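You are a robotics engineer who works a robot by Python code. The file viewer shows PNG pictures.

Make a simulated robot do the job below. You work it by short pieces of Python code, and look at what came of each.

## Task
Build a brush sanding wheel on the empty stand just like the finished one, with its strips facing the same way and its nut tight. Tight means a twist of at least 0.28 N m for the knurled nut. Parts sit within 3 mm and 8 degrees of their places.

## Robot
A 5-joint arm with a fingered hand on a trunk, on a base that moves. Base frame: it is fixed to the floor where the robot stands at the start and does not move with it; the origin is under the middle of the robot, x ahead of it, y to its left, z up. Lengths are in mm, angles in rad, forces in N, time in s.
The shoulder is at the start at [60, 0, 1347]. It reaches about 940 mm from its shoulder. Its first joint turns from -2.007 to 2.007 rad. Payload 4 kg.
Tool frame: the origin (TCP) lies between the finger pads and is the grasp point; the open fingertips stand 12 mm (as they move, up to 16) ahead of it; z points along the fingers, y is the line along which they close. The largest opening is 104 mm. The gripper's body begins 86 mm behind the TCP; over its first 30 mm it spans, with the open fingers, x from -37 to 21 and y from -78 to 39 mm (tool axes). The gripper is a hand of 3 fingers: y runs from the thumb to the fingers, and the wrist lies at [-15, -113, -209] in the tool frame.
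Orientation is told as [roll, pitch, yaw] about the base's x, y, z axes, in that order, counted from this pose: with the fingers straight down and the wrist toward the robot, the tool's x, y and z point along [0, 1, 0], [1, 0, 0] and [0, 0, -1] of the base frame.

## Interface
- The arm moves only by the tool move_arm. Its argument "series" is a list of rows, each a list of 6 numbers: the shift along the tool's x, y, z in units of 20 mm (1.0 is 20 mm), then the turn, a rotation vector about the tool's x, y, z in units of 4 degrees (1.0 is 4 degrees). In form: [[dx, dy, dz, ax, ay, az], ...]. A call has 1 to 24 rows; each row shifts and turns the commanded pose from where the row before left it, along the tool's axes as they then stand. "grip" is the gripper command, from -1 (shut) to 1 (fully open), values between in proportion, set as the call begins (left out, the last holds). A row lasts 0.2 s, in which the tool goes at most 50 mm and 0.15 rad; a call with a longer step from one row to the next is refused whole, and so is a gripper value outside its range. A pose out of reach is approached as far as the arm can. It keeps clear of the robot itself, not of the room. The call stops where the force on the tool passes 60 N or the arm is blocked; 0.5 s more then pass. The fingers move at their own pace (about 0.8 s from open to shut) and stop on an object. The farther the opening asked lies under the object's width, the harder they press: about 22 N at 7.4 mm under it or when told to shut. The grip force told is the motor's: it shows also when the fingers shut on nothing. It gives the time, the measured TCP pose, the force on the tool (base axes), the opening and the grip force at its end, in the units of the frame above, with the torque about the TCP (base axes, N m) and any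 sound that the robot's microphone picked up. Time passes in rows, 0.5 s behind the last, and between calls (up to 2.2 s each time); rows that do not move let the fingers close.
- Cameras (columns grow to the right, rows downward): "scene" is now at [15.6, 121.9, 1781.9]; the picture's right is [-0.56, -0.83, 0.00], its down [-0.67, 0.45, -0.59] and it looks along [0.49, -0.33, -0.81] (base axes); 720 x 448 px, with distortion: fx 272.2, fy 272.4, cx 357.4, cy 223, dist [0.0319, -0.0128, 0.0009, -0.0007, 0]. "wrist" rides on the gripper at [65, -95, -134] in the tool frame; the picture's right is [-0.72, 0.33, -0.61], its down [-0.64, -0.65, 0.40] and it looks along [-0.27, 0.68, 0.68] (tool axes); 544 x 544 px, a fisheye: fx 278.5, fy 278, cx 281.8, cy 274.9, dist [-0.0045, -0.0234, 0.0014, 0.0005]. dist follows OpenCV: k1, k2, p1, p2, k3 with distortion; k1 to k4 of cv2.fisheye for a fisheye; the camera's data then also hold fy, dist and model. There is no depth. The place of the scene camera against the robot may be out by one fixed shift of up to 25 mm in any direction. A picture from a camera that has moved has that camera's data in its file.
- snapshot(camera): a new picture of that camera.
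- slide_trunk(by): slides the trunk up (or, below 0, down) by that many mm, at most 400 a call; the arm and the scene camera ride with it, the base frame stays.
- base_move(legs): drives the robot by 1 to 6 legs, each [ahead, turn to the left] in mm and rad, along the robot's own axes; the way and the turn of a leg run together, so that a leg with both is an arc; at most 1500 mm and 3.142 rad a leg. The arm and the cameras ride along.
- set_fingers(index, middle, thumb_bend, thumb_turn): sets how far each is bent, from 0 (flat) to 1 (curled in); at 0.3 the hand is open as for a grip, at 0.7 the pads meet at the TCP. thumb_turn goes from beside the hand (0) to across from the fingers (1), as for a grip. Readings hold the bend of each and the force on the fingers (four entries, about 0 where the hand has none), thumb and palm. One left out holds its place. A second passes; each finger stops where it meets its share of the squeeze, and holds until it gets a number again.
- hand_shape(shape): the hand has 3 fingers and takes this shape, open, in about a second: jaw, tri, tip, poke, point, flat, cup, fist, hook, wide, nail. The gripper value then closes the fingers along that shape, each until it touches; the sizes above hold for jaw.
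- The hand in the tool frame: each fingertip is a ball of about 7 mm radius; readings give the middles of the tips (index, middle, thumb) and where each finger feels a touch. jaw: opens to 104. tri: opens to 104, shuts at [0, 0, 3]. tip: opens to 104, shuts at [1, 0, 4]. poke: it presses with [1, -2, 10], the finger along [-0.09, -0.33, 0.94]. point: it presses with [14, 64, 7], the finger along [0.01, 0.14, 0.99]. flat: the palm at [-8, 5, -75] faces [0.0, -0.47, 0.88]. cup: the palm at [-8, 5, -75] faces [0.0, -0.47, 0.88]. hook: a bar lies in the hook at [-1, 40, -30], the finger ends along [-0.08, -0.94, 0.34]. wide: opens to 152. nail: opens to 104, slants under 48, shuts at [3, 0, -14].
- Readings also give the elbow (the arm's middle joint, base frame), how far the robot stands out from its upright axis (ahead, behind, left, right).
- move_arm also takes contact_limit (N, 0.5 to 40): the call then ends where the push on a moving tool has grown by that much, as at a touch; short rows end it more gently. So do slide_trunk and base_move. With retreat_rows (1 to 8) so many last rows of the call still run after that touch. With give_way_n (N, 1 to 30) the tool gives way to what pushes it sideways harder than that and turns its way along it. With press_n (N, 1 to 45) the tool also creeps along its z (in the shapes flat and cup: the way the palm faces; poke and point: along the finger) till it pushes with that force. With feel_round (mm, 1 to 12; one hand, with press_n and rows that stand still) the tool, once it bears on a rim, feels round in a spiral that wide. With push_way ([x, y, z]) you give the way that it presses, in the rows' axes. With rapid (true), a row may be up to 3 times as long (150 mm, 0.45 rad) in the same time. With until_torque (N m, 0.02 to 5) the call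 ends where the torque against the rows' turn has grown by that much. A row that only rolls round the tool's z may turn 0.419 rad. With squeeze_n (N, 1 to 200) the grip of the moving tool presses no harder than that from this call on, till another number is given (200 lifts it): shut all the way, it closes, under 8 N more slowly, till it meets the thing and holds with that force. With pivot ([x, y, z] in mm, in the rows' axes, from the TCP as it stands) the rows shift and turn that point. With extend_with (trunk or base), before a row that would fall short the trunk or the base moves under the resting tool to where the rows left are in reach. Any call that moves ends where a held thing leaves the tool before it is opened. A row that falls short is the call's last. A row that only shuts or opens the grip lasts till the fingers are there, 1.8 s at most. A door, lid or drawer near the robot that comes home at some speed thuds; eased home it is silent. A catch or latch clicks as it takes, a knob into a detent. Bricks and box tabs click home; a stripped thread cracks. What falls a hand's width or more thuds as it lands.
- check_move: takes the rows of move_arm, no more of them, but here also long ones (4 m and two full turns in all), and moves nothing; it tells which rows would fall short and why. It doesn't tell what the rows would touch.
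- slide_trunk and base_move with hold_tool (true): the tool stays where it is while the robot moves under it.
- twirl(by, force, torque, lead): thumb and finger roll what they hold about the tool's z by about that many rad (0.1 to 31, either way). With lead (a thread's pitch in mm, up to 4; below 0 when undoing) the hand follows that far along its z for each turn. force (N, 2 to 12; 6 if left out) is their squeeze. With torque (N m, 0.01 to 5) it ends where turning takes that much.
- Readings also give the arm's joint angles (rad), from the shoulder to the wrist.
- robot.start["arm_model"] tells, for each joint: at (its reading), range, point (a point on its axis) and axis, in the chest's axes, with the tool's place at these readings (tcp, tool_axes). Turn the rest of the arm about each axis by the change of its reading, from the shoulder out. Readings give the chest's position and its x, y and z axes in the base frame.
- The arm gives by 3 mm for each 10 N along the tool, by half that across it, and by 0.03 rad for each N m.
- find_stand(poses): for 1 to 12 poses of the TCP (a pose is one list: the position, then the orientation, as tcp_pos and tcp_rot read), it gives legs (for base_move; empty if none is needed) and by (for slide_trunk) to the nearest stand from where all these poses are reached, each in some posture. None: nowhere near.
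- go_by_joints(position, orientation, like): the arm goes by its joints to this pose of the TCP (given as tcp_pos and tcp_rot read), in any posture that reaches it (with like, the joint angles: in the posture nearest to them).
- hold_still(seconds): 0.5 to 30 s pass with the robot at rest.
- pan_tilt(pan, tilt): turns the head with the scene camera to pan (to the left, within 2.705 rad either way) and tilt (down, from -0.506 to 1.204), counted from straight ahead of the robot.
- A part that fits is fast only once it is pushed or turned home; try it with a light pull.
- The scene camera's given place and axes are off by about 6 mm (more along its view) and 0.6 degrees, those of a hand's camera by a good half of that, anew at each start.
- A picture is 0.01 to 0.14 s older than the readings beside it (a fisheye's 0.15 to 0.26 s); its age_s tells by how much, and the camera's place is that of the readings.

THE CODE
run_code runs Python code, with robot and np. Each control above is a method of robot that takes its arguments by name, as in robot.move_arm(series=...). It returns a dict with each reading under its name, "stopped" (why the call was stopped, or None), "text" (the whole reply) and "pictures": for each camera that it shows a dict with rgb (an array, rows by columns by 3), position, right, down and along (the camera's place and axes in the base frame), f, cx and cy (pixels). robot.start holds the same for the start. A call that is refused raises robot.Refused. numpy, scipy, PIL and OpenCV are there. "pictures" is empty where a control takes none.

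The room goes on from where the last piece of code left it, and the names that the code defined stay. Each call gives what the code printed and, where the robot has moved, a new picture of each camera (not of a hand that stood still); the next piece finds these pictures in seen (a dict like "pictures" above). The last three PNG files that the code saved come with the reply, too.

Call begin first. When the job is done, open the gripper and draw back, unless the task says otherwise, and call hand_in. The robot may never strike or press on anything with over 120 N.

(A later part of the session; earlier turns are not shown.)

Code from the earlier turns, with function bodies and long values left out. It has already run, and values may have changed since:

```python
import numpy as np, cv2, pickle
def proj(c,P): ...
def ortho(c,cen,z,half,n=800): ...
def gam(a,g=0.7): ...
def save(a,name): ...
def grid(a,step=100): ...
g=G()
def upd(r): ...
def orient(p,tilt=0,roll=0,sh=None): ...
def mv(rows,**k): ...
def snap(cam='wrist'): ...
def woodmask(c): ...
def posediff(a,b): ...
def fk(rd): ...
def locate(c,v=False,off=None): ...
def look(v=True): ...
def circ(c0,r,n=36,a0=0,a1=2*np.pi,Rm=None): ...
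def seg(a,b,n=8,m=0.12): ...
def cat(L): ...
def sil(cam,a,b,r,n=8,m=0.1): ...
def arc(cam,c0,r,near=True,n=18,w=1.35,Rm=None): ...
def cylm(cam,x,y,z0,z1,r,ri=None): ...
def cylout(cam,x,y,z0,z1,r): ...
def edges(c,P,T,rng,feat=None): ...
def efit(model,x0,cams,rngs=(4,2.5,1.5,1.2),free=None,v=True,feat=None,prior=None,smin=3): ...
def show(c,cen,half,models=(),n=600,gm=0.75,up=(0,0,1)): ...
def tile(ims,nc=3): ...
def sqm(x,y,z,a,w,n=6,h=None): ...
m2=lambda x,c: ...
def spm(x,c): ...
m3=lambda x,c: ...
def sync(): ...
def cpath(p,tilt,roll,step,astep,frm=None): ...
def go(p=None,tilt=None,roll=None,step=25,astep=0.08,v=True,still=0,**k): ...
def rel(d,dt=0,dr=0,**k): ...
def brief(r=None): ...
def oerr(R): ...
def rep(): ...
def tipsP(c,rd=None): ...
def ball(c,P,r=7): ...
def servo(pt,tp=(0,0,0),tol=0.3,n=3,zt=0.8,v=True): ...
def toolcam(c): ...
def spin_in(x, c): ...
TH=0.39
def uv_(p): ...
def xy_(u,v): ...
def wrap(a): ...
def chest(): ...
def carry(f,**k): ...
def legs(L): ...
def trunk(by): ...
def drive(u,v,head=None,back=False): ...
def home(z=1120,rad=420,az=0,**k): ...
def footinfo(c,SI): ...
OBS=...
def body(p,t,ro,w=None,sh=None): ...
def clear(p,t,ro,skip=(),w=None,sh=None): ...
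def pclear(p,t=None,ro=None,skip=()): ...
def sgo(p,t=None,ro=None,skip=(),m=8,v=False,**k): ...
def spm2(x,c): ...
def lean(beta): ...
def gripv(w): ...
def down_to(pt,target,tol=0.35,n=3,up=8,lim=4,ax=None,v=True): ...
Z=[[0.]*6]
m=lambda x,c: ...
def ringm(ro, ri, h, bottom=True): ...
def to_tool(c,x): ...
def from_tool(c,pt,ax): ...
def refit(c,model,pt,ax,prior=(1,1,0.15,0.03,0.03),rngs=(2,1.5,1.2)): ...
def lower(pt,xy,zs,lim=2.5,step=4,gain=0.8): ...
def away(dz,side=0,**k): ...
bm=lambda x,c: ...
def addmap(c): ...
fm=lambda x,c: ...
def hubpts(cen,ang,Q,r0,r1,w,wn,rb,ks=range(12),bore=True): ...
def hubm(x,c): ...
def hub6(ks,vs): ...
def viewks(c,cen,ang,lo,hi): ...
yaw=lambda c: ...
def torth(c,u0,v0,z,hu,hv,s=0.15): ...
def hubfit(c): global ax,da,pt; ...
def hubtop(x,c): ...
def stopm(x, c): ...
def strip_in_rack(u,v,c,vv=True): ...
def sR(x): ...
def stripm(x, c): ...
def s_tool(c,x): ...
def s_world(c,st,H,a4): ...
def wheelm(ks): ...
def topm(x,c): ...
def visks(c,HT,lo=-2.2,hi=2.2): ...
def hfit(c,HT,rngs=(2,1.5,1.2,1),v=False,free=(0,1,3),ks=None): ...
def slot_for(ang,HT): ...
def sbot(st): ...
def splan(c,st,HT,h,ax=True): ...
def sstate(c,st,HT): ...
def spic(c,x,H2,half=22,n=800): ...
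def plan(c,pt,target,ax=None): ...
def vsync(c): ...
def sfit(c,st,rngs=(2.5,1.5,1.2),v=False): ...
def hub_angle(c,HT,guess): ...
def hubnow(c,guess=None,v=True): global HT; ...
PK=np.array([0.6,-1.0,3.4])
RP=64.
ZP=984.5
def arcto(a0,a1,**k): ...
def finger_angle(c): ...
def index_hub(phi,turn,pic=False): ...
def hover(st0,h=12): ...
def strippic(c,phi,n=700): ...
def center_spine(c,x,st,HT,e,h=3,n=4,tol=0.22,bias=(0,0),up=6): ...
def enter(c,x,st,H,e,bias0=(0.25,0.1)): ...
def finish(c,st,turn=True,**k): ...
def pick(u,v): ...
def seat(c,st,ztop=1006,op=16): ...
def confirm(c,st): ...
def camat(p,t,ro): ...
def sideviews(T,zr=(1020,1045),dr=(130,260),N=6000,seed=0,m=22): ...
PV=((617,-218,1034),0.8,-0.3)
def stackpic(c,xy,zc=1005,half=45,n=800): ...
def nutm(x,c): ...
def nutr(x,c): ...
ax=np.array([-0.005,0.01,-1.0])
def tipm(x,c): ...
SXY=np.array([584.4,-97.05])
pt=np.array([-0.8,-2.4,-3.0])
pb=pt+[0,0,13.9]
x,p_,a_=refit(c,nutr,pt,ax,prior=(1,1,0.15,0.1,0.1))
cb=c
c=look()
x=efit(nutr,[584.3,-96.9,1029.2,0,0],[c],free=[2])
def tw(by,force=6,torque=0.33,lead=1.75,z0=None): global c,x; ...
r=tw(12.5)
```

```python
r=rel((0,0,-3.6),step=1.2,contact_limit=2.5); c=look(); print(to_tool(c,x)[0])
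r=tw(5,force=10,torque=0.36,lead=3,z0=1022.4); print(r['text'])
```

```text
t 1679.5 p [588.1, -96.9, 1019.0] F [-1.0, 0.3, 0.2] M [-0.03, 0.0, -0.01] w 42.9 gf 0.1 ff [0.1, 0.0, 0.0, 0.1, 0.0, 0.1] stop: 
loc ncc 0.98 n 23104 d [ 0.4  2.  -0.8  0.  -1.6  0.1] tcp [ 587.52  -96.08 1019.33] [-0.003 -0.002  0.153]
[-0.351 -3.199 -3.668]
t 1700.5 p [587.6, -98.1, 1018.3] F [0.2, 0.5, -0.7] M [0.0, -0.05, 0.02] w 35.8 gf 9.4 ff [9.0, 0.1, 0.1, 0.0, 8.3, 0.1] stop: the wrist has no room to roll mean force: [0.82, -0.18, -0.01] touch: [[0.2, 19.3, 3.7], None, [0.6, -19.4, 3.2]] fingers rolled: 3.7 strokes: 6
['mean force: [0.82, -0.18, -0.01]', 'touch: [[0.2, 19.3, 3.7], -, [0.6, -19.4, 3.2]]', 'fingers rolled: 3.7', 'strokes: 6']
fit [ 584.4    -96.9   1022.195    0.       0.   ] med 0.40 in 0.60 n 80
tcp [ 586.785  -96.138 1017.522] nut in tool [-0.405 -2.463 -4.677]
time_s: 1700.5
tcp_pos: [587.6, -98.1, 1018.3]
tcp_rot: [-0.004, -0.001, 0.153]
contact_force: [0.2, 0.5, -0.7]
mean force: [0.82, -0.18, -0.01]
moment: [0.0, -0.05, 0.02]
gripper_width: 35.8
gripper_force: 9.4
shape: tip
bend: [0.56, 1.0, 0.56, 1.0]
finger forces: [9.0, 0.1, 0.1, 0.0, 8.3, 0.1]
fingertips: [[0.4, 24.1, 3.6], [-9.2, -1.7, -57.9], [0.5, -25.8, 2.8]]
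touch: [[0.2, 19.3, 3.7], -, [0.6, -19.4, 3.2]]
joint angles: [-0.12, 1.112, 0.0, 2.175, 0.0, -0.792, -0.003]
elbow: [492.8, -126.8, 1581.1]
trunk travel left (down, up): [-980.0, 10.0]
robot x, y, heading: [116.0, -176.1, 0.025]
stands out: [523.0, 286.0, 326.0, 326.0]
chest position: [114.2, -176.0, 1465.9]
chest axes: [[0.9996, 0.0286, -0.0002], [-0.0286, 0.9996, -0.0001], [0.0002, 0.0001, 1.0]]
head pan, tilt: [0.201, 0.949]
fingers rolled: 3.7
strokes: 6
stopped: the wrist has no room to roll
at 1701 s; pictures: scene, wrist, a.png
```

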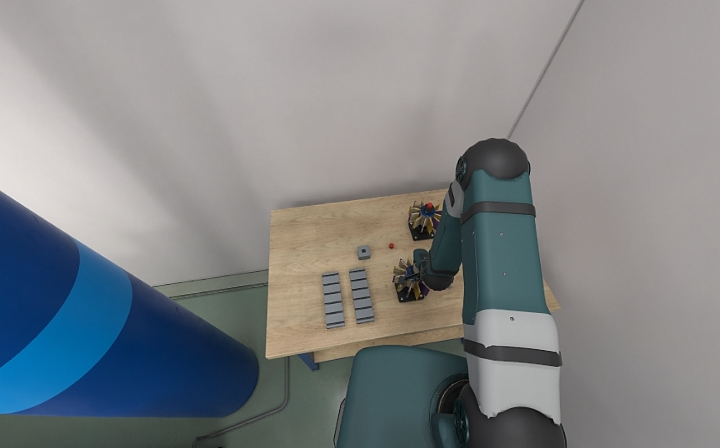

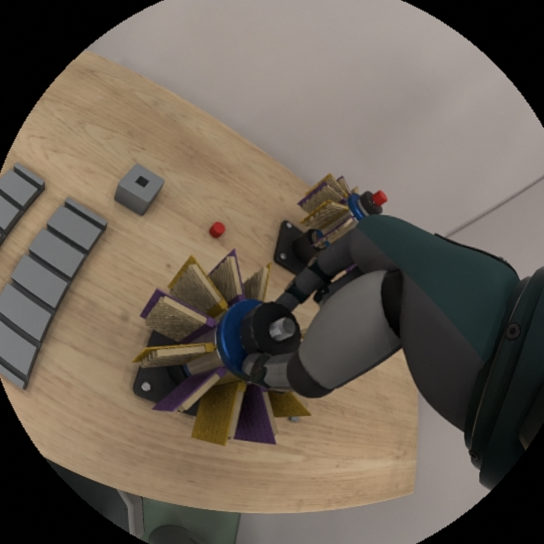

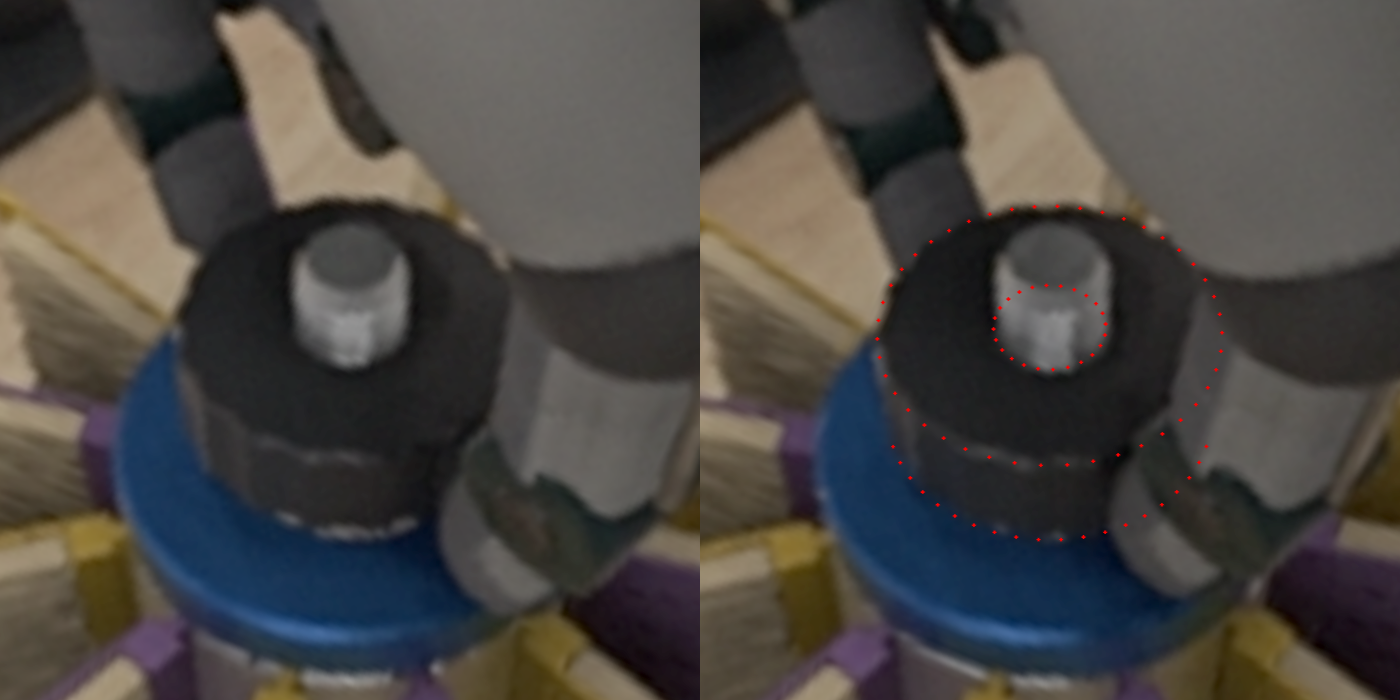

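```python
def meanM(n=6):
    Ms=[];Fs=[]
    for i in range(n): r=upd(robot.hold_still(seconds=0.5)); Ms.append(r['moment']); Fs.append(r['mean force'])
    return np.mean(Ms,0),np.mean(Fs,0)
print('zero',meanM(8))
mv(Z*4,grip=-1,squeeze_n=200); brief(); print(g.r['fingertips'],meanM(4))
PV_=np.array([-0.4,-2.5,3.0])
def pivot_to(beta,n=3,**k):
    p0,t0,r0=g.cmd; q=p0+orient(p0,t0,r0)@PV_; t,ro=lean(beta); p=p0.copy()
    for i in range(3): p=q-orient(p,t,ro)@PV_
    return go(p,t,ro,astep=max(abs(ro-r0),1e-3)/n,v=False,**k)
c0=look(False); y0=g.r['tcp_rot'][2]
for b in(0.03,0.06,0.09,0.12,0.16,0.2):
    r=pivot_to(b,n=2); M,F=meanM(3); print(b,'yaw %.3f'%(g.r['tcp_rot'][2]-y0),'M',M,'F',F,'w',g.r['gripper_width'],g.r['finger forces'],g.r['fingertips'][0],g.r['fingertips'][2],g.r.get('touch'),r.get('heard'))
    if M[2]>0.34 or r['stopped'] or np.linalg.norm(F)>10: break
c=look(False); save(tile([show(c0,(584.4,-97,1018),40,n=700),show(c,(584.4,-97,1018),40,n=700)],2),'a.png')
```

```text
zero (array([ 0.   , -0.02 ,  0.006]), array([ 0.527,  0.003, -0.255]))
t 1706.0 p [587.3, -98.0, 1018.4] F [-0.6, 1.3, -0.4] M [0.0, 0.0, 0.0] w 32.5 gf 22.2 ff [20.9, 0.0, 0.0, 0.1, 20.9, 0.0] stop:  mean force: [0.49, 0.05, -0.05] touch: [[0.9, 20.6, 3.3], None, [-0.3, -18.9, 2.9]]
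[[0.0, 24.4, 3.6], [-8.2, -2.8, -57.9], [0.0, -23.6, 2.9]] (array([0.01 , 0.015, 0.   ]), array([-0.07 ,  0.59 , -0.217]))
0.03 yaw -0.045 M [ 0.007 -0.01   0.08 ] F [0.167 0.83  0.107] w 32.5 [20.8, 0.0, 0.0, 0.0, 21.0, 0.1] [0.0, 24.4, 3.6] [0.0, -24.3, 2.9] [[0.0, 19.5, 3.8], None, [-1.1, -18.5, 3.6]] None
0.06 yaw -0.090 M [-0.003  0.003  0.113] F [-0.593  0.     0.03 ] w 32.3 [20.4, 0.0, 0.0, 0.0, 21.2, 0.0] [0.0, 24.4, 3.6] [0.0, -24.3, 2.9] [[0.1, 20.4, 3.6], None, [-0.5, -19.0, 3.3]] None
0.09 yaw -0.134 M [-0.013  0.     0.097] F [-0.063 -2.41  -0.093] w 32.6 [20.7, 0.1, 0.0, 0.1, 20.8, 0.1] [2.3, 24.2, 3.3] [0.0, -24.3, 2.9] [[2.5, 19.9, 3.5], None, [0.0, -18.7, 3.1]] None
0.12 yaw -0.174 M [-0.053 -0.027  0.24 ] F [ 0.167 -3.547  0.05 ] w 32.3 [21.0, 0.1, 0.0, 0.0, 20.9, 0.1] [2.3, 24.2, 3.3] [1.1, -24.2, 3.1] [[1.2, 21.8, 4.2], None, [1.3, -18.7, 2.6]] None
0.16 yaw -0.226 M [-0.06 -0.04  0.3 ] F [ 1.06  -5.357  0.197] w 32.3 [21.6, 0.0, 0.1, 0.0, 20.2, 0.1] [2.3, 24.2, 3.3] [1.1, -24.2, 3.1] [[1.6, 21.2, 3.5], None, [0.7, -19.2, 3.3]] None
0.2 yaw -0.279 M [-0.07  -0.03   0.307] F [ 0.427 -5.25  -0.173] w 32.7 [20.6, 0.0, 0.1, 0.0, 19.5, 0.0] [2.3, 24.2, 3.3] [3.2, -23.9, 3.5] [[1.5, 21.0, 3.5], None, [3.3, -19.0, 2.8]] None
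at 1723 s; pictures: scene, wrist, a.png
```

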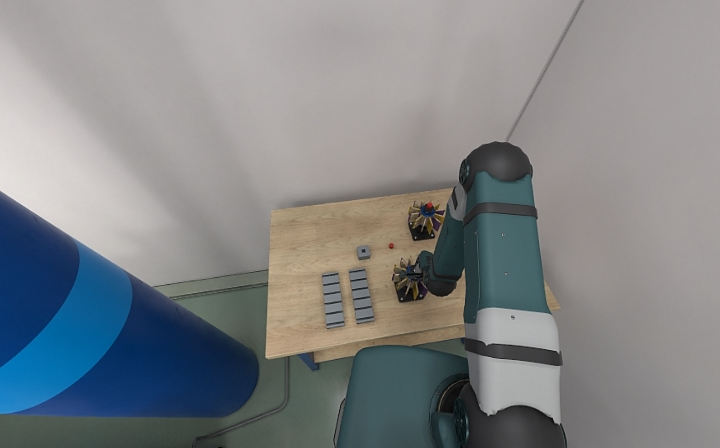

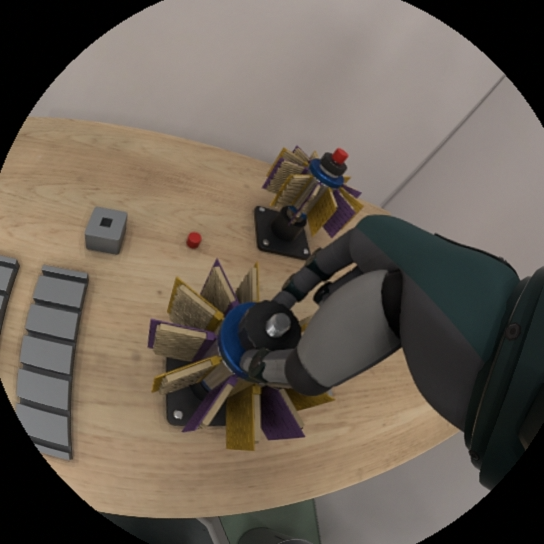

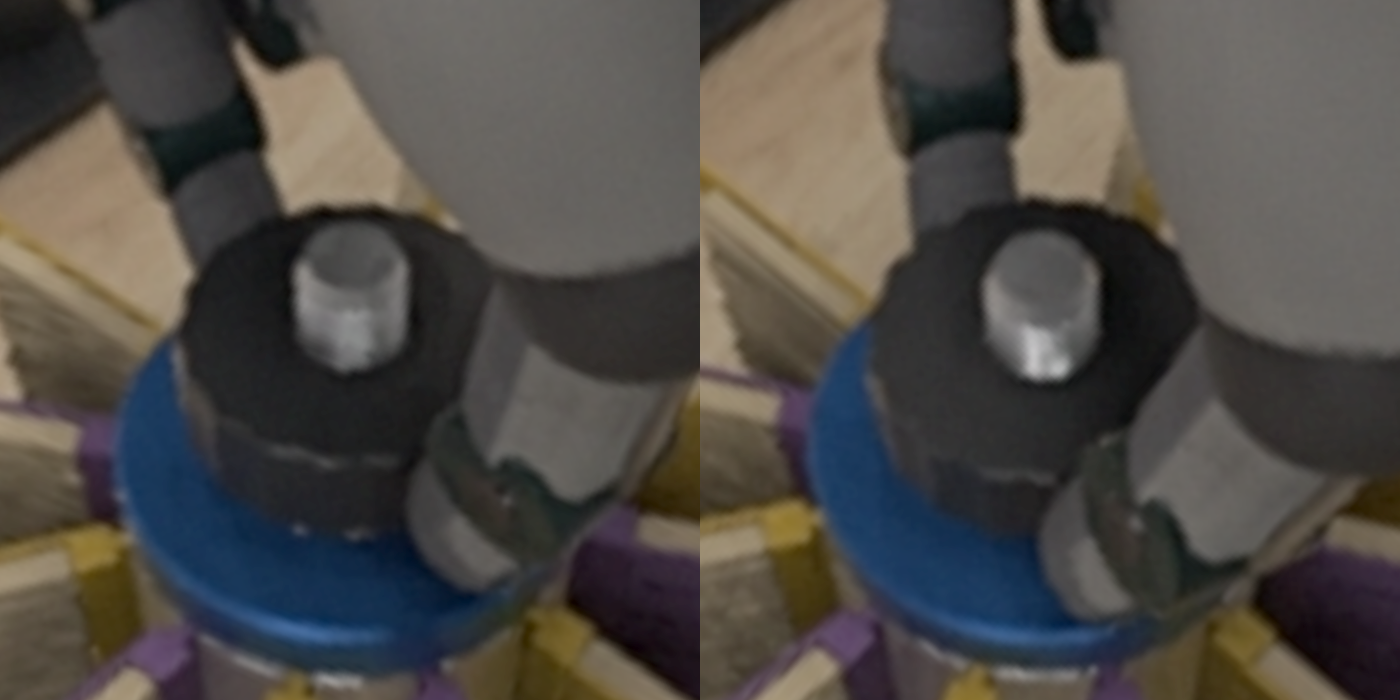

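```python
for b in(0.23,0.26,0.29,0.32,0.35,0.38,0.41):
    g.cmd_old=[g.cmd[0].copy(),g.cmd[1],g.cmd[2]]
    if np.hypot(*F[:2])>2: rel(np.r_[np.clip(F[:2]*0.22,-1.3,1.3),0],v=False)
    r=pivot_to(b,n=2); M,F=meanM(3); print(b,'yaw %.3f'%(g.r['tcp_rot'][2]-y0),'M',M,'F',F,'w',g.r['gripper_width'],g.r['finger forces'],g.r['fingertips'][0],g.r['fingertips'][2],g.r.get('touch'),r.get('heard'))
    if M[2]>0.375 or r['stopped'] or np.linalg.norm(F)>10 or g.r['gripper_width']<28: break
print(meanM(6)); c=look(False); save(tile([show(c0,(584.4,-97,1018),40,n=700),show(c,(584.4,-97,1018),40,n=700)],2),'a.png')
```

```text
0.23 yaw -0.321 M [-0.08  -0.05   0.323] F [ 0.007 -3.26   0.197] w 32.7 [20.7, 0.0, 0.0, 0.1, 19.9, 0.0] [2.3, 24.2, 3.3] [3.2, -23.9, 3.5] [[2.3, 20.4, 4.2], None, [2.7, -18.7, 2.9]] None
0.26 yaw -0.358 M [-0.09  -0.053  0.34 ] F [-1.127 -1.637  0.193] w 32.4 [20.1, 0.1, 0.0, 0.0, 20.9, 0.0] [2.1, 24.4, 4.4] [3.1, -24.9, 3.7] [[2.4, 19.7, 3.9], None, [3.3, -18.6, 3.0]] None
0.29 yaw -0.402 M [-0.093 -0.027  0.347] F [-1.037 -2.713  0.16 ] w 32.4 [20.5, 0.0, 0.1, 0.1, 21.3, 0.0] [2.7, 24.6, 4.2] [3.1, -24.9, 3.7] [[2.0, 21.4, 3.9], None, [2.9, -18.9, 3.2]] None
0.32 yaw -0.433 M [-0.08  -0.057  0.36 ] F [-1.967  1.603  0.07 ] w 32.2 [19.9, 0.0, 0.0, 0.0, 22.4, 0.0] [2.7, 24.6, 4.2] [3.1, -24.9, 3.7] [[3.2, 20.2, 4.2], None, [2.6, -19.2, 3.1]] None
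0.35 yaw -0.469 M [-0.093 -0.053  0.37 ] F [-0.157  2.823 -0.033] w 32.2 [20.2, 0.1, 0.0, 0.1, 21.1, 0.0] [2.7, 24.6, 4.2] [3.9, -23.6, 3.4] [[3.0, 19.8, 4.5], None, [3.8, -19.7, 2.4]] None
0.38 yaw -0.503 M [-0.093 -0.073  0.34 ] F [-0.22   3.183  0.137] w 32.1 [20.3, 0.1, 0.0, 0.0, 21.7, 0.1] [2.7, 24.6, 4.2] [4.2, -24.4, 2.9] [[3.3, 19.4, 3.9], None, [4.8, -20.0, 3.0]] None
0.41 yaw -0.532 M [-0.107 -0.05   0.33 ] F [ 0.113  3.237 -0.16 ] w 32.1 [20.3, 0.0, 0.1, 0.0, 21.2, 0.1] [2.7, 24.6, 4.2] [4.4, -23.4, 2.8] [[3.0, 19.7, 3.9], None, [4.1, -19.0, 3.8]] None
(array([-0.107, -0.042,  0.28 ]), array([-0.053,  3.553, -0.053]))
at 1746 s; pictures: scene, wrist, a.png
```

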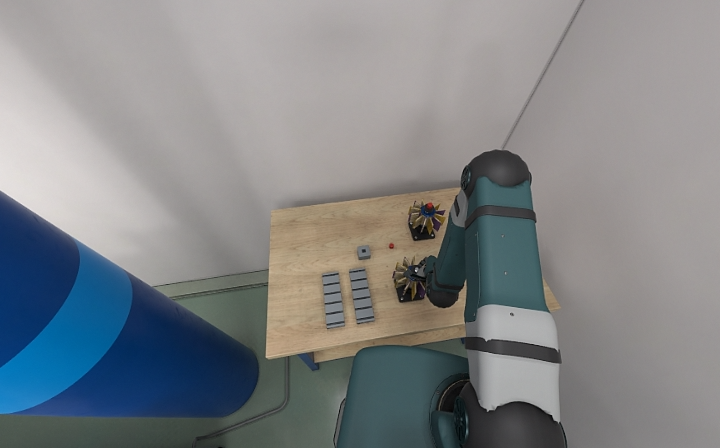

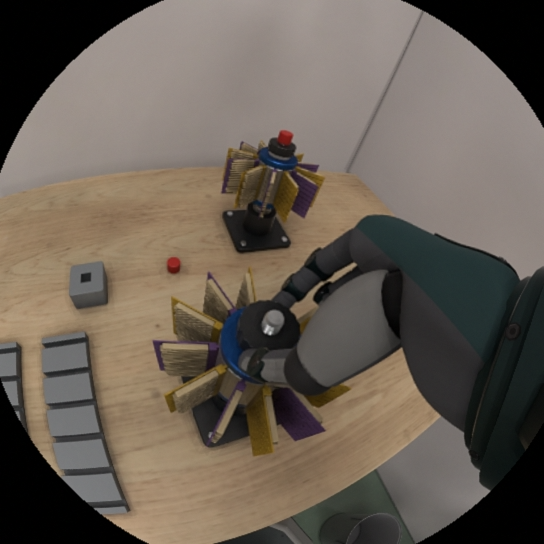

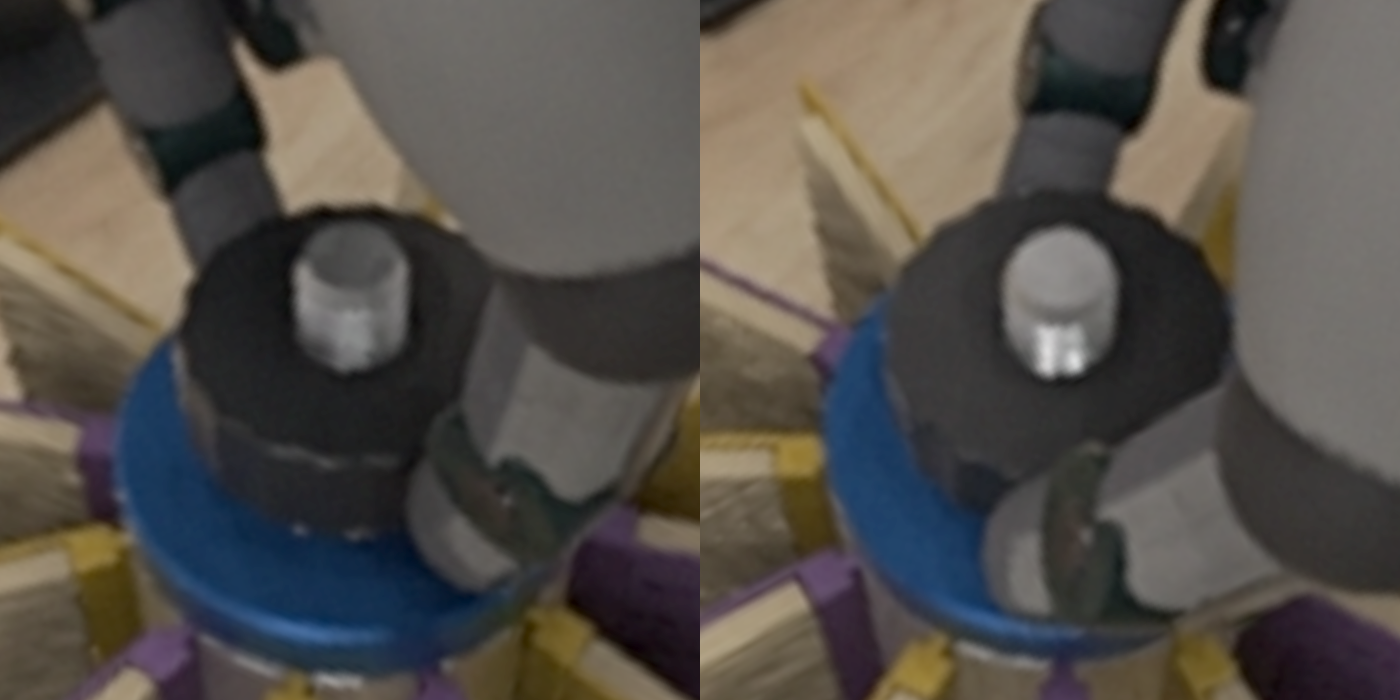

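```python
mv(Z*4,grip=gripv(50)); brief(); pivot_to(0.0,n=6)
NC=np.array([584.5,-97.05,1014.8])
def centre(beta=None):
    global c
    if beta is not None: pivot_to(beta,n=5)
    for i in range(2):
        c=look(False); e=NC-(c['vt'][0]+c['vt'][1]@PV_)
        if np.linalg.norm(e)<0.6: break
        rel(e*0.8,v=False,contact_limit=3)
    c=look(False); print('centre err',(NC-(c['vt'][0]+c['vt'][1]@PV_)).round(2)); return c
def unroll(c,xy=(584.45,-97.0),n=1440):
    # top face edge, polar strip (rows: radius 16..23), and the side face (rows: z 1022..1008)
    a=np.arange(n)*2*np.pi/n; im=gam(c['rgb'],0.6); out=[]
    for P in ([np.c_[xy[0]+r*np.cos(a),xy[1]+r*np.sin(a),np.full(n,1022.2)] for r in np.linspace(16,23,70)],[np.c_[xy[0]+19.5*np.cos(a),xy[1]+19.5*np.sin(a),np.full(n,z)] for z in np.linspace(1024,1006,120)]):
        q=proj(c,np.vstack(P)).astype(np.float32).reshape(len(P),n,2); out.append(cv2.remap(im,q[...,0],q[...,1],cv2.INTER_CUBIC))
    return np.vstack(out)
cA=centre(); U=[unroll(c0),unroll(cA)]
save(grid(np.vstack(U)),'a.png')
```

```text
t 1748.5 p [586.3, -101.6, 1017.4] F [0.3, 0.4, -0.8] M [0.0, -0.04, -0.02] w 48.9 gf 0.1 ff [0.1, 0.0, 0.1, 0.0, 0.0, 0.0] stop:  mean force: [0.07, 0.86, -0.56]
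centre err [-0.21 -0.08  0.36]
at 1753 s; pictures: scene, wrist, a.png
```

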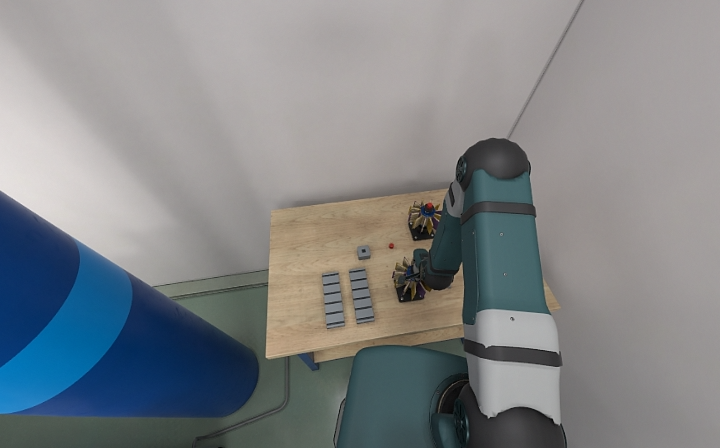

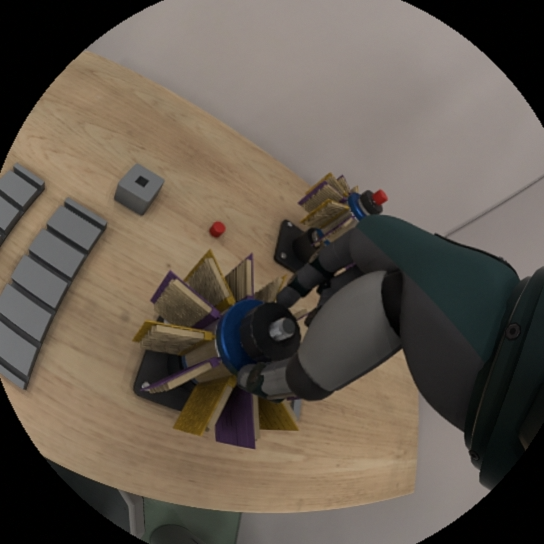

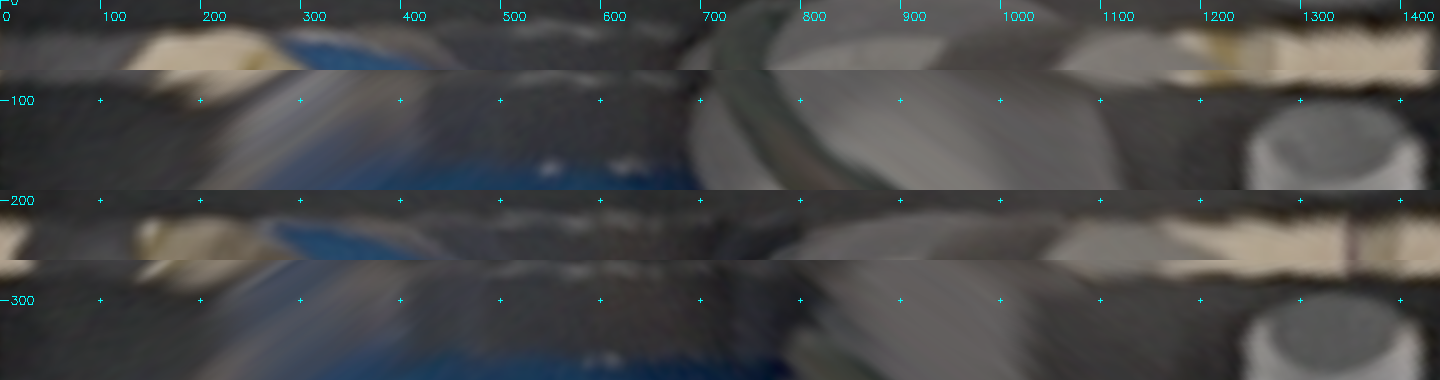

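```python
def wheel_angle(c,xy=(584.5,-97.1),a0=None):
    v=c['position'][:2]-np.array(xy); am=np.arctan2(v[1],v[0]); a=am+np.linspace(-1.5,0.6,260)
    s=0
    for r in(32.5,33.5,34.5,35.5):
        q=proj(c,np.c_[xy[0]+r*np.cos(a),xy[1]+r*np.sin(a),np.full(len(a),992.4)]).astype(np.float32); I=cv2.remap(c['rgb'].astype(np.float32),q[None,:,0],q[None,:,1],cv2.INTER_LINEAR)[0]; I=I/I.sum(1)[:,None]
        s=s+(I[:,1]-I[:,2])
    ph=np.angle(((s-s.mean())*np.exp(6j*a)).sum())/6
    return TH+wrap(6*(ph-TH))/6
L=[c_ for c_ in g.log if 'vt' in c_ and c_['rd']['time_s']>1600]
sel=[]
for c_ in L:
    print(c_['rd']['time_s'],round(c_['rd']['tcp_rot'][0],2),round(wheel_angle(c_),3))
def top(c_,ang,xy=(584.5,-97.1)):
    a=np.ascontiguousarray(gam(ortho(c_,xy,992.4,85,560),0.7))
    for k in range(6):
        for r in (33,50,74): cv2.circle(a,(int(280-r*np.sin(ang+k*np.pi/3)*280/85),int(280-r*np.cos(ang+k*np.pi/3)*280/85)),3,(255,0,0),-1)
    cv2.putText(a,str(c_['rd']['time_s']),(5,20),0,0.6,(255,0,0),1); return a
pick=[min(L,key=lambda c_:abs(c_['rd']['time_s']-t)) for t in(1606,1680,1709,1723,1746,1753)]
save(tile([top(c_,0.399) for c_ in pick],3),'a.png')
```

```text
1605.7 -0.0 0.437
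1607.7 -0.0 0.46
1609.6 -0.0 0.461
1611.5 -0.0 0.457
1613.3 -0.0 0.457
1615.3 -0.0 0.458
1618.4 -0.0 0.463
1622.8 -0.0 0.459
1636.2 -0.0 0.416
1678.7 -0.0 0.409
1680.0 -0.0 0.409
1701.0 -0.0 0.454
1708.6 -0.0 0.459
1723.3 0.19 0.338
1746.2 0.4 0.216
1750.8 -0.01 0.23
1751.9 -0.0 0.227
1752.9 0.0 0.231
at 1753 s; pictures: a.png
```

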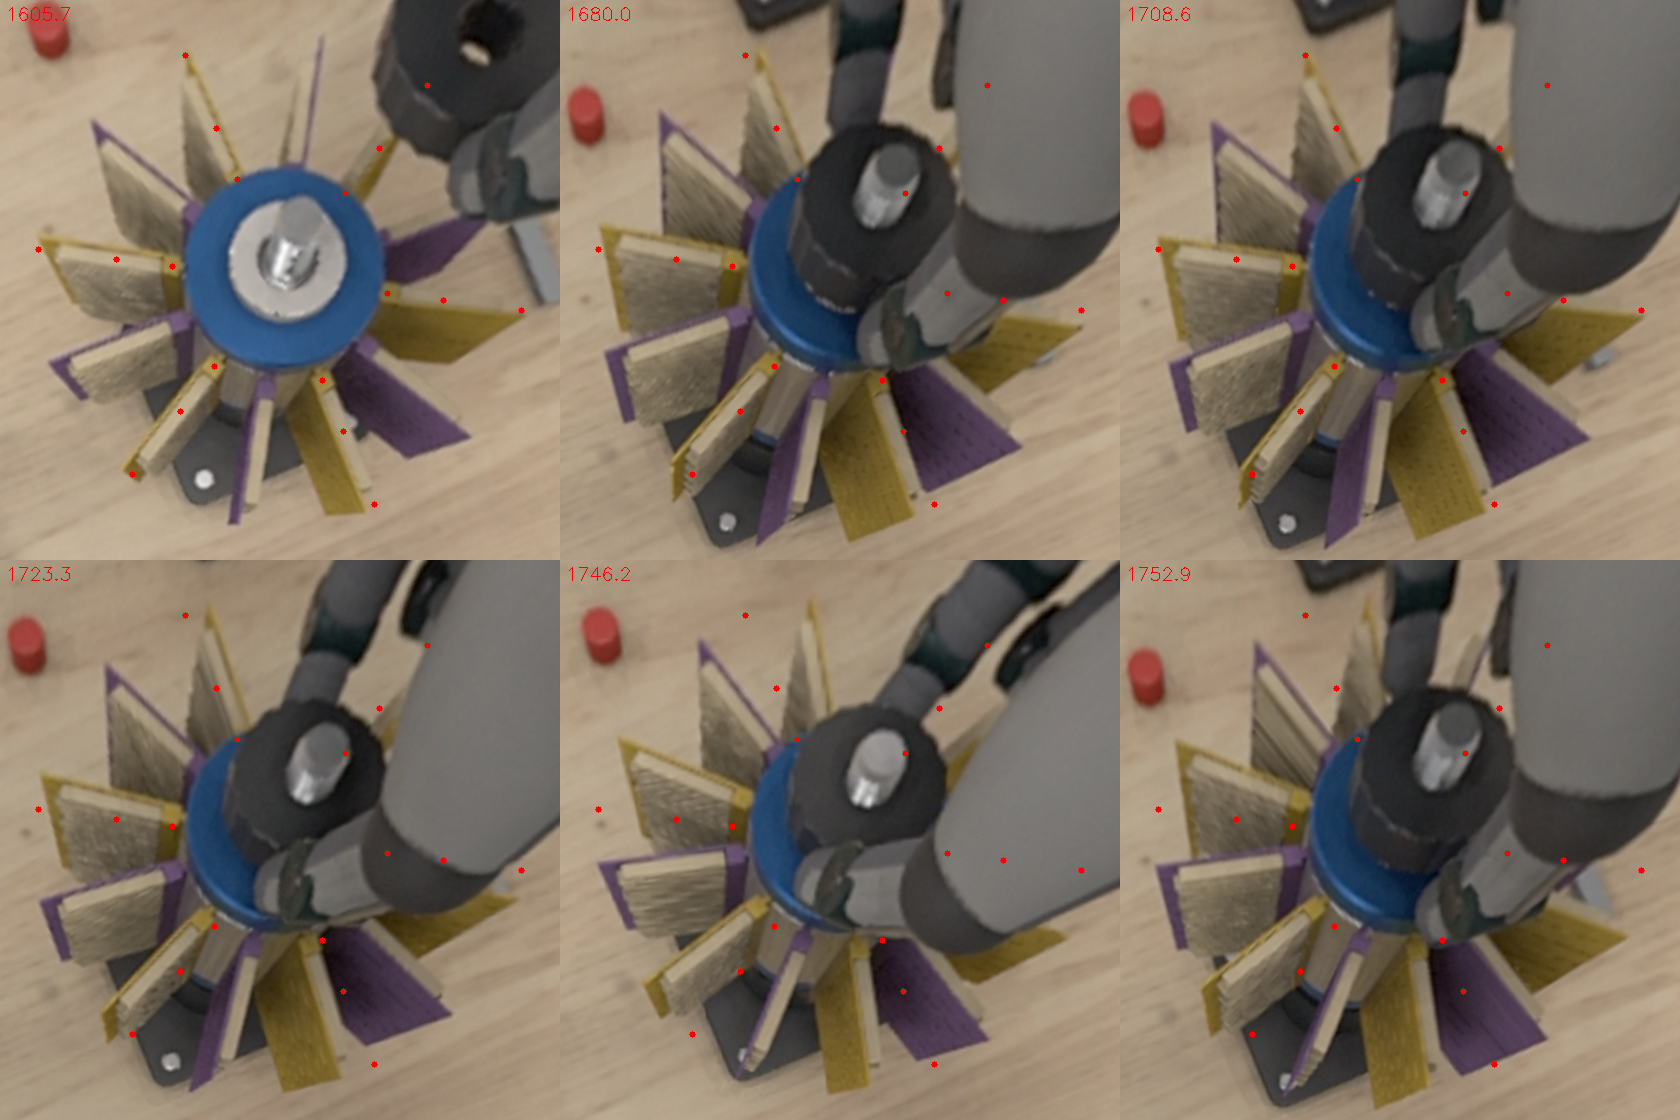

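```python
def twist(b0,bs,Tmax,shape=None,pic=True):
    global c
    c=centre(b0); w0=wheel_angle(c)
    mv(Z*5,grip=-1,squeeze_n=200); brief(); y0=g.r['tcp_rot'][2]; log=[]
    for b in bs:
        r=pivot_to(b,n=1); M=np.array(r['moment']); F=np.array(r['contact_force']); cc=snap(); log.append(cc)
        print(round(b,2),'yaw %.3f'%(r['tcp_rot'][2]-y0),'M',M,'F',F,'w',r['gripper_width'],r['finger forces'],r['fingertips'][0],r['fingertips'][2],r.get('heard') or '')
        if M[2]>Tmax or r['stopped'] or np.linalg.norm(F)>12 or r['gripper_width']<26: break
    M,F=meanM(3); print('held',M,F)
    mv(Z*4,grip=gripv(50))
    print('wheel',round(w0,3),[round(wheel_angle(locate(cc,False)),3) for cc in log])
    c=centre(0.0); print('wheel after',wheel_angle(c))
    return c
cB=twist(-0.12,np.arange(-0.07,0.3,0.05),0.45)
save(grid(np.vstack([unroll(cA),unroll(cB)])),'a.png')
```

```text
centre err [ 0.51 -0.41 -0.59]
t 1759.0 p [586.9, -94.7, 1018.3] F [1.1, 0.5, 0.3] M [-0.01, -0.03, 0.01] w 31.5 gf 22.1 ff [21.7, 0.0, 0.0, 0.0, 20.7, 0.0] stop:  mean force: [0.35, 0.36, 0.3] touch: [[-1.3, 19.6, 4.2], None, [-1.6, -19.4, 2.6]]
-0.07 yaw -0.073 M [ 0.   -0.01  0.14] F [-0.7  2.4 -0.4] w 31.4 [21.6, 0.1, 0.0, 0.0, 20.7, 0.1] [-0.5, 22.9, 3.7] [-2.5, -24.6, 3.1] 
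-0.02 yaw -0.143 M [ 0.01 -0.04  0.18] F [0.2 2.4 0.4] w 30.7 [20.8, 0.0, 0.0, 0.0, 20.7, 0.0] [-0.5, 22.9, 3.7] [-2.0, -24.2, 2.9] 
0.03 yaw -0.216 M [-0.01 -0.07  0.27] F [1.  4.4 0.6] w 30.6 [21.9, 0.1, 0.0, 0.1, 20.5, 0.0] [0.6, 22.1, 3.5] [-4.4, -25.0, 3.0] 
0.08 yaw -0.288 M [-0.06 -0.03  0.41] F [ 2.2  0.9 -0.3] w 30.4 [23.4, 0.1, 0.0, 0.0, 20.7, 0.0] [0.6, 22.1, 3.5] [-4.9, -25.1, 2.4] 
0.13 yaw -0.356 M [ 0.   -0.01  0.43] F [ 1.7 -1.   1.8] w 30.4 [22.5, 0.0, 0.1, 0.0, 20.9, 0.1] [0.6, 22.1, 3.5] [-4.9, -25.1, 2.4] 
0.18 yaw -0.424 M [-0.07 -0.03  0.45] F [ 1.5 -2.1  0.3] w 31.9 [23.3, 0.0, 0.0, 0.1, 22.0, 0.1] [3.3, 23.3, 3.8] [-3.1, -25.0, 1.8] 
0.23 yaw -0.500 M [0.05 0.03 0.02] F [10.2 10.   0.5] w 24.4 [14.3, 0.0, 0.0, 0.1, 11.1, 0.1] [1.9, 14.6, 2.9] [16.6, -5.3, -2.8] 
held [ 0.057 -0.027  0.037] [12.21  15.843  2.753]
wheel 0.241 [np.float64(0.257), np.float64(0.226), np.float64(0.22), np.float64(0.245), np.float64(0.22), np.float64(0.221), np.float64(0.285)]
centre err [-0.07  0.36 -0.04]
wheel after 0.23851451273467864
at 1772 s; pictures: scene, wrist, a.png
```

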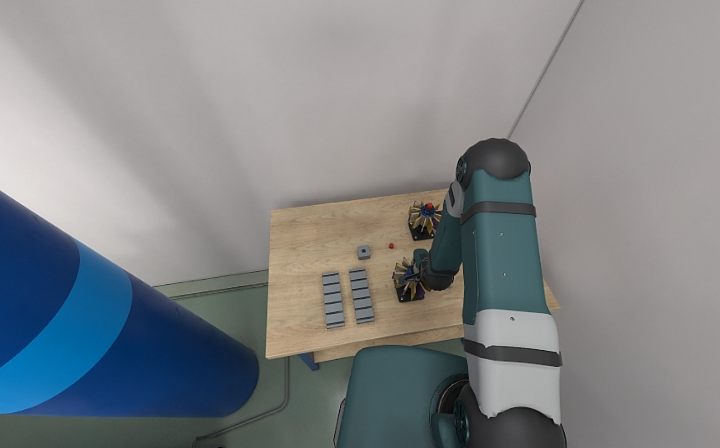

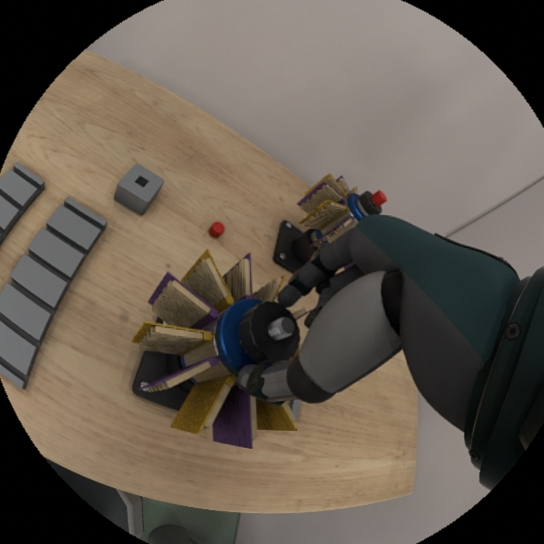

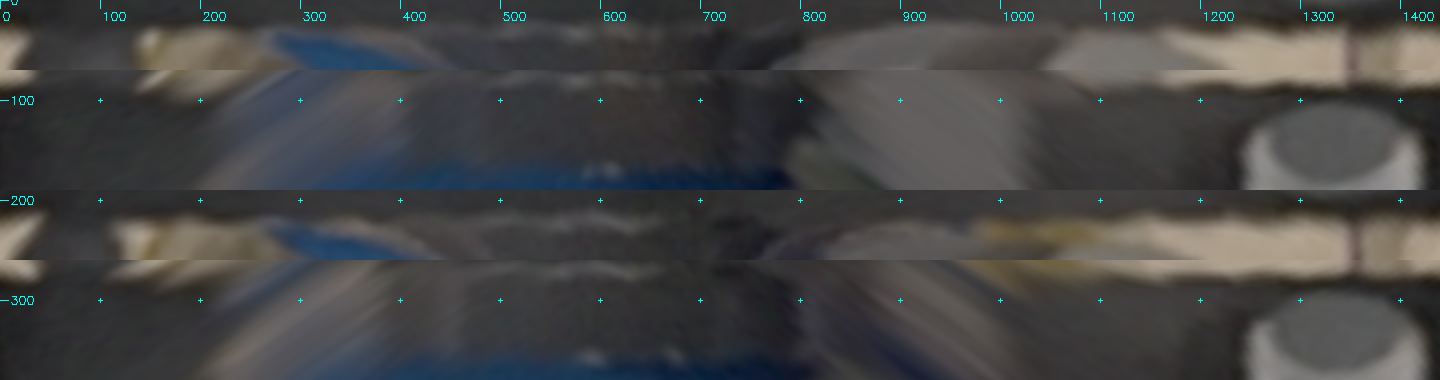

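```python
rel((0,0,50),step=10,contact_limit=3); OBS['wheel']=[(584.7,-97.2,77,994),(584.7,-97.2,31,1003),(584.7,-97.2,21,1023)]
sgo((610,-135,1070),0,0,m=0); cT=look(); print(wheel_angle(cT))
sgo((630,-225,1060),0,0,m=0); sgo(*PV,contact_limit=4); c=look()
save(tile([stackpic(c,SXY),stackpic(c,(876.8,-117.5))],2),'a.png')
save(tile([top(cT,0.399),top(cT,0.18)],2),'b.png')
```

```text
t 1774.7 p [586.9, -97.8, 1067.9] F [-0.4, 0.5, 0.3] M [0.01, 0.0, -0.02] w 52.7 gf 0.1 ff [0.1, 0.0, 0.0, 0.1, 0.0, 0.0] stop: 
loc ncc 0.98 n 21289 d [-0.  -0.1 -0.3  1.  -0.4  1.5] tcp [ 608.89 -139.21 1068.97] [-0.005 -0.001  0.052]
0.2072937121725632
loc ncc 0.98 n 4270 d [-0.2  0.8  0.  -0.1 -0.9 -0.2] tcp [ 617.83 -219.44 1035.65] [-0.42  -0.751  0.221]
at 1780 s; pictures: scene, wrist, a.png, b.png
```

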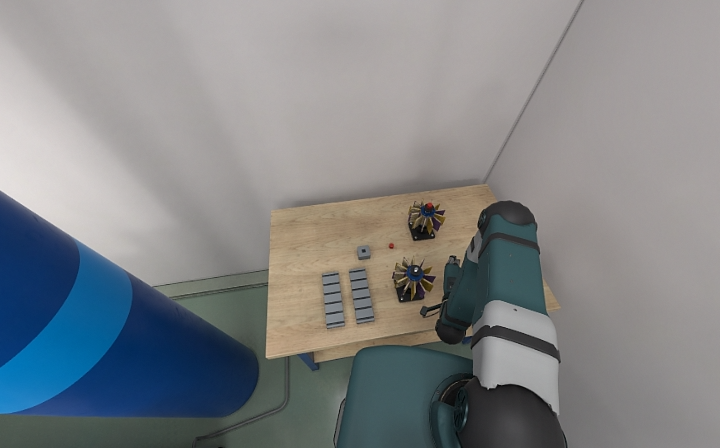

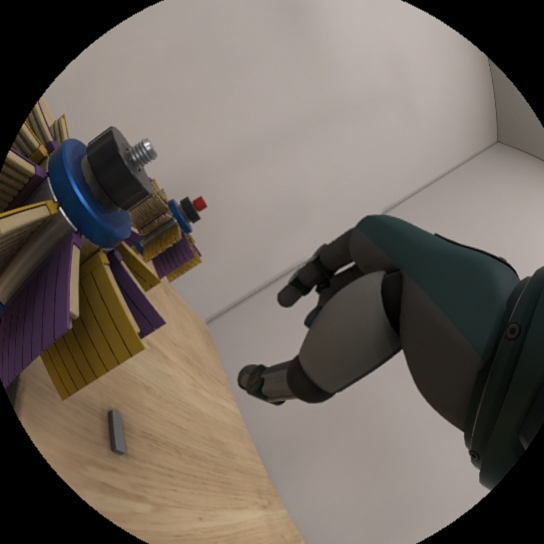

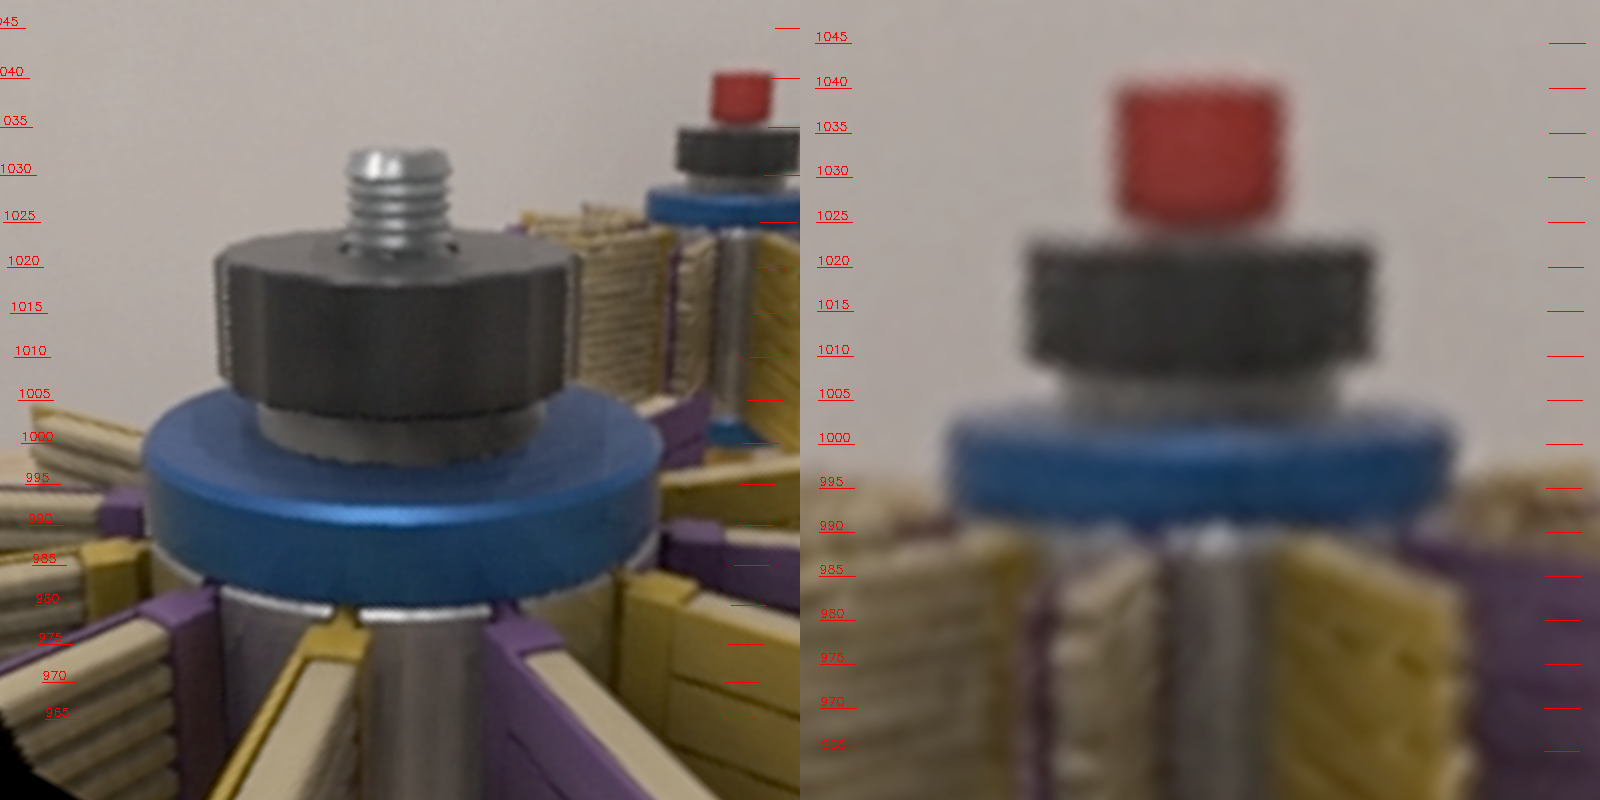

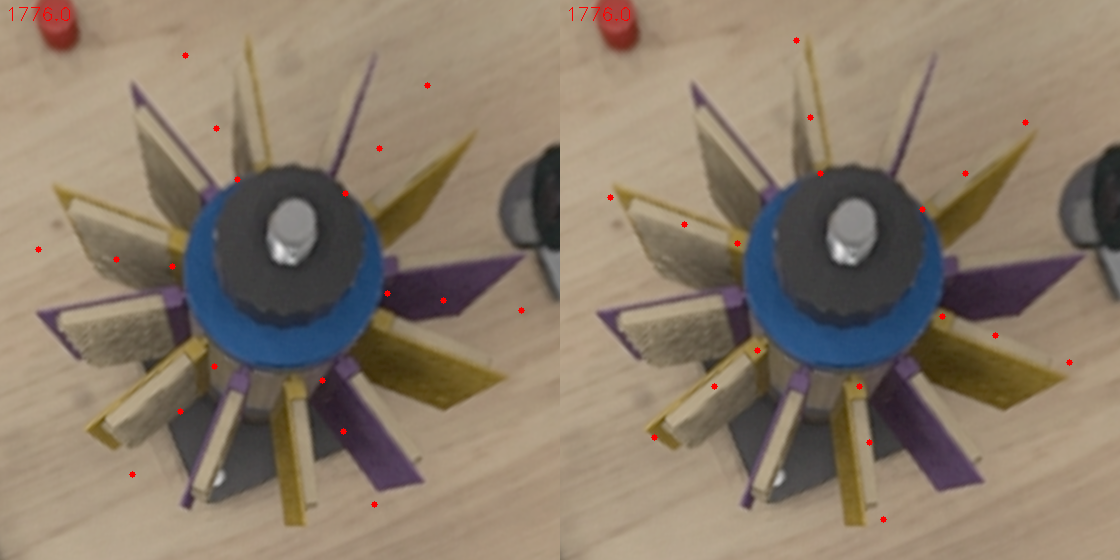

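```python
sgo((630,-225,1065),0,0,m=0); upd(robot.hand_shape(shape='poke')); c=look(False); vsync(c)
HT=np.array([584.5,-97.1,992.5,0.17]); phi=0.17-3*np.pi/6; a=phi-0.27; P=HT[:3]+RP*np.array([np.cos(a),np.sin(a),0])
d,_=plan(c,PK,np.r_[P[:2],1060]); go(g.cmd[0]+d[:3],0,0,v=False); c=look(False)
d,_=plan(c,PK,np.r_[P[:2],1012]); r=rel(d[:3],step=8,contact_limit=2.5); c=look(False)
d,_=plan(c,PK,np.r_[P[:2],ZP]); print(d); assert np.hypot(*d[:2])<5; rel(np.r_[d[:2],0],v=False); r=rel((0,0,d[2]),step=4,contact_limit=2.5); assert not r['stopped']
c=look(False); w0=wheel_angle(c); print(w0,finger_angle(c))
for i in range(16):
    arcto(a,a+0.025); a+=0.025; c=look(False); F=np.array(g.r['mean force']); print(round(a,3),np.round(finger_angle(c),3),'wheel %.3f'%(wheel_angle(c)-w0),F,g.r['finger forces'])
    if max(np.linalg.norm(F),g.r['finger forces'][0])>2.0 or wheel_angle(c)-w0>0.21: break
save(tile([top(c,0.399),top(c,0.17)],2),'b.png')
```

```text
t 1789.5 p [582.1, -161.3, 1016.6] F [0.2, -0.2, 0.5] M [0.0, 0.0, 0.0] w 0.1 gf 0.0 ff [0.0, 0.0, 0.0, 0.1, 0.0, 0.0] stop: 
[ -2.05   -0.488 -27.762   0.      0.   ]
t 1792.7 p [578.7, -161.6, 989.4] F [-0.1, -0.5, -0.7] M [-0.01, 0.01, -0.03] w 0.1 gf 0.1 ff [0.1, 0.0, 0.0, 0.0, 0.1, 0.0] stop: 
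0.21052603357807168 (np.float64(-1.6836969829436572), np.float64(63.33192922714704))
-1.646 [-1.663 63.844] wheel 0.002 [-0.15 -0.14  0.31] [0.2, 0.0, 0.1, 0.1, 0.0, 0.0]
-1.621 [-1.636 63.258] wheel 0.043 [-0.37  0.25  0.5 ] [0.0, 0.2, 0.0, 0.0, 0.0, 0.1]
-1.596 [-1.608 63.73 ] wheel 0.040 [-0.45 -0.25  0.15] [0.7, 0.1, 0.0, 0.0, 0.0, 0.0]
-1.571 [-1.589 63.162] wheel 0.049 [-0.61  0.21  0.57] [1.4, 0.0, 0.0, 0.0, 0.0, 0.1]
-1.546 [-1.563 63.594] wheel 0.058 [-0.37 -0.11 -0.02] [0.3, 0.0, 0.0, 0.0, 0.1, 0.0]
-1.521 [-1.528 62.979] wheel 0.053 [-0.11 -0.23  0.47] [0.4, 0.0, 0.0, 0.1, 0.0, 0.0]
-1.496 [-1.518 63.409] wheel 0.064 [-2.61 -0.12 -0.2 ] [1.9, 0.0, 0.0, 0.0, 0.0, 0.0]
at 1802 s; pictures: scene, wrist, b.png
```

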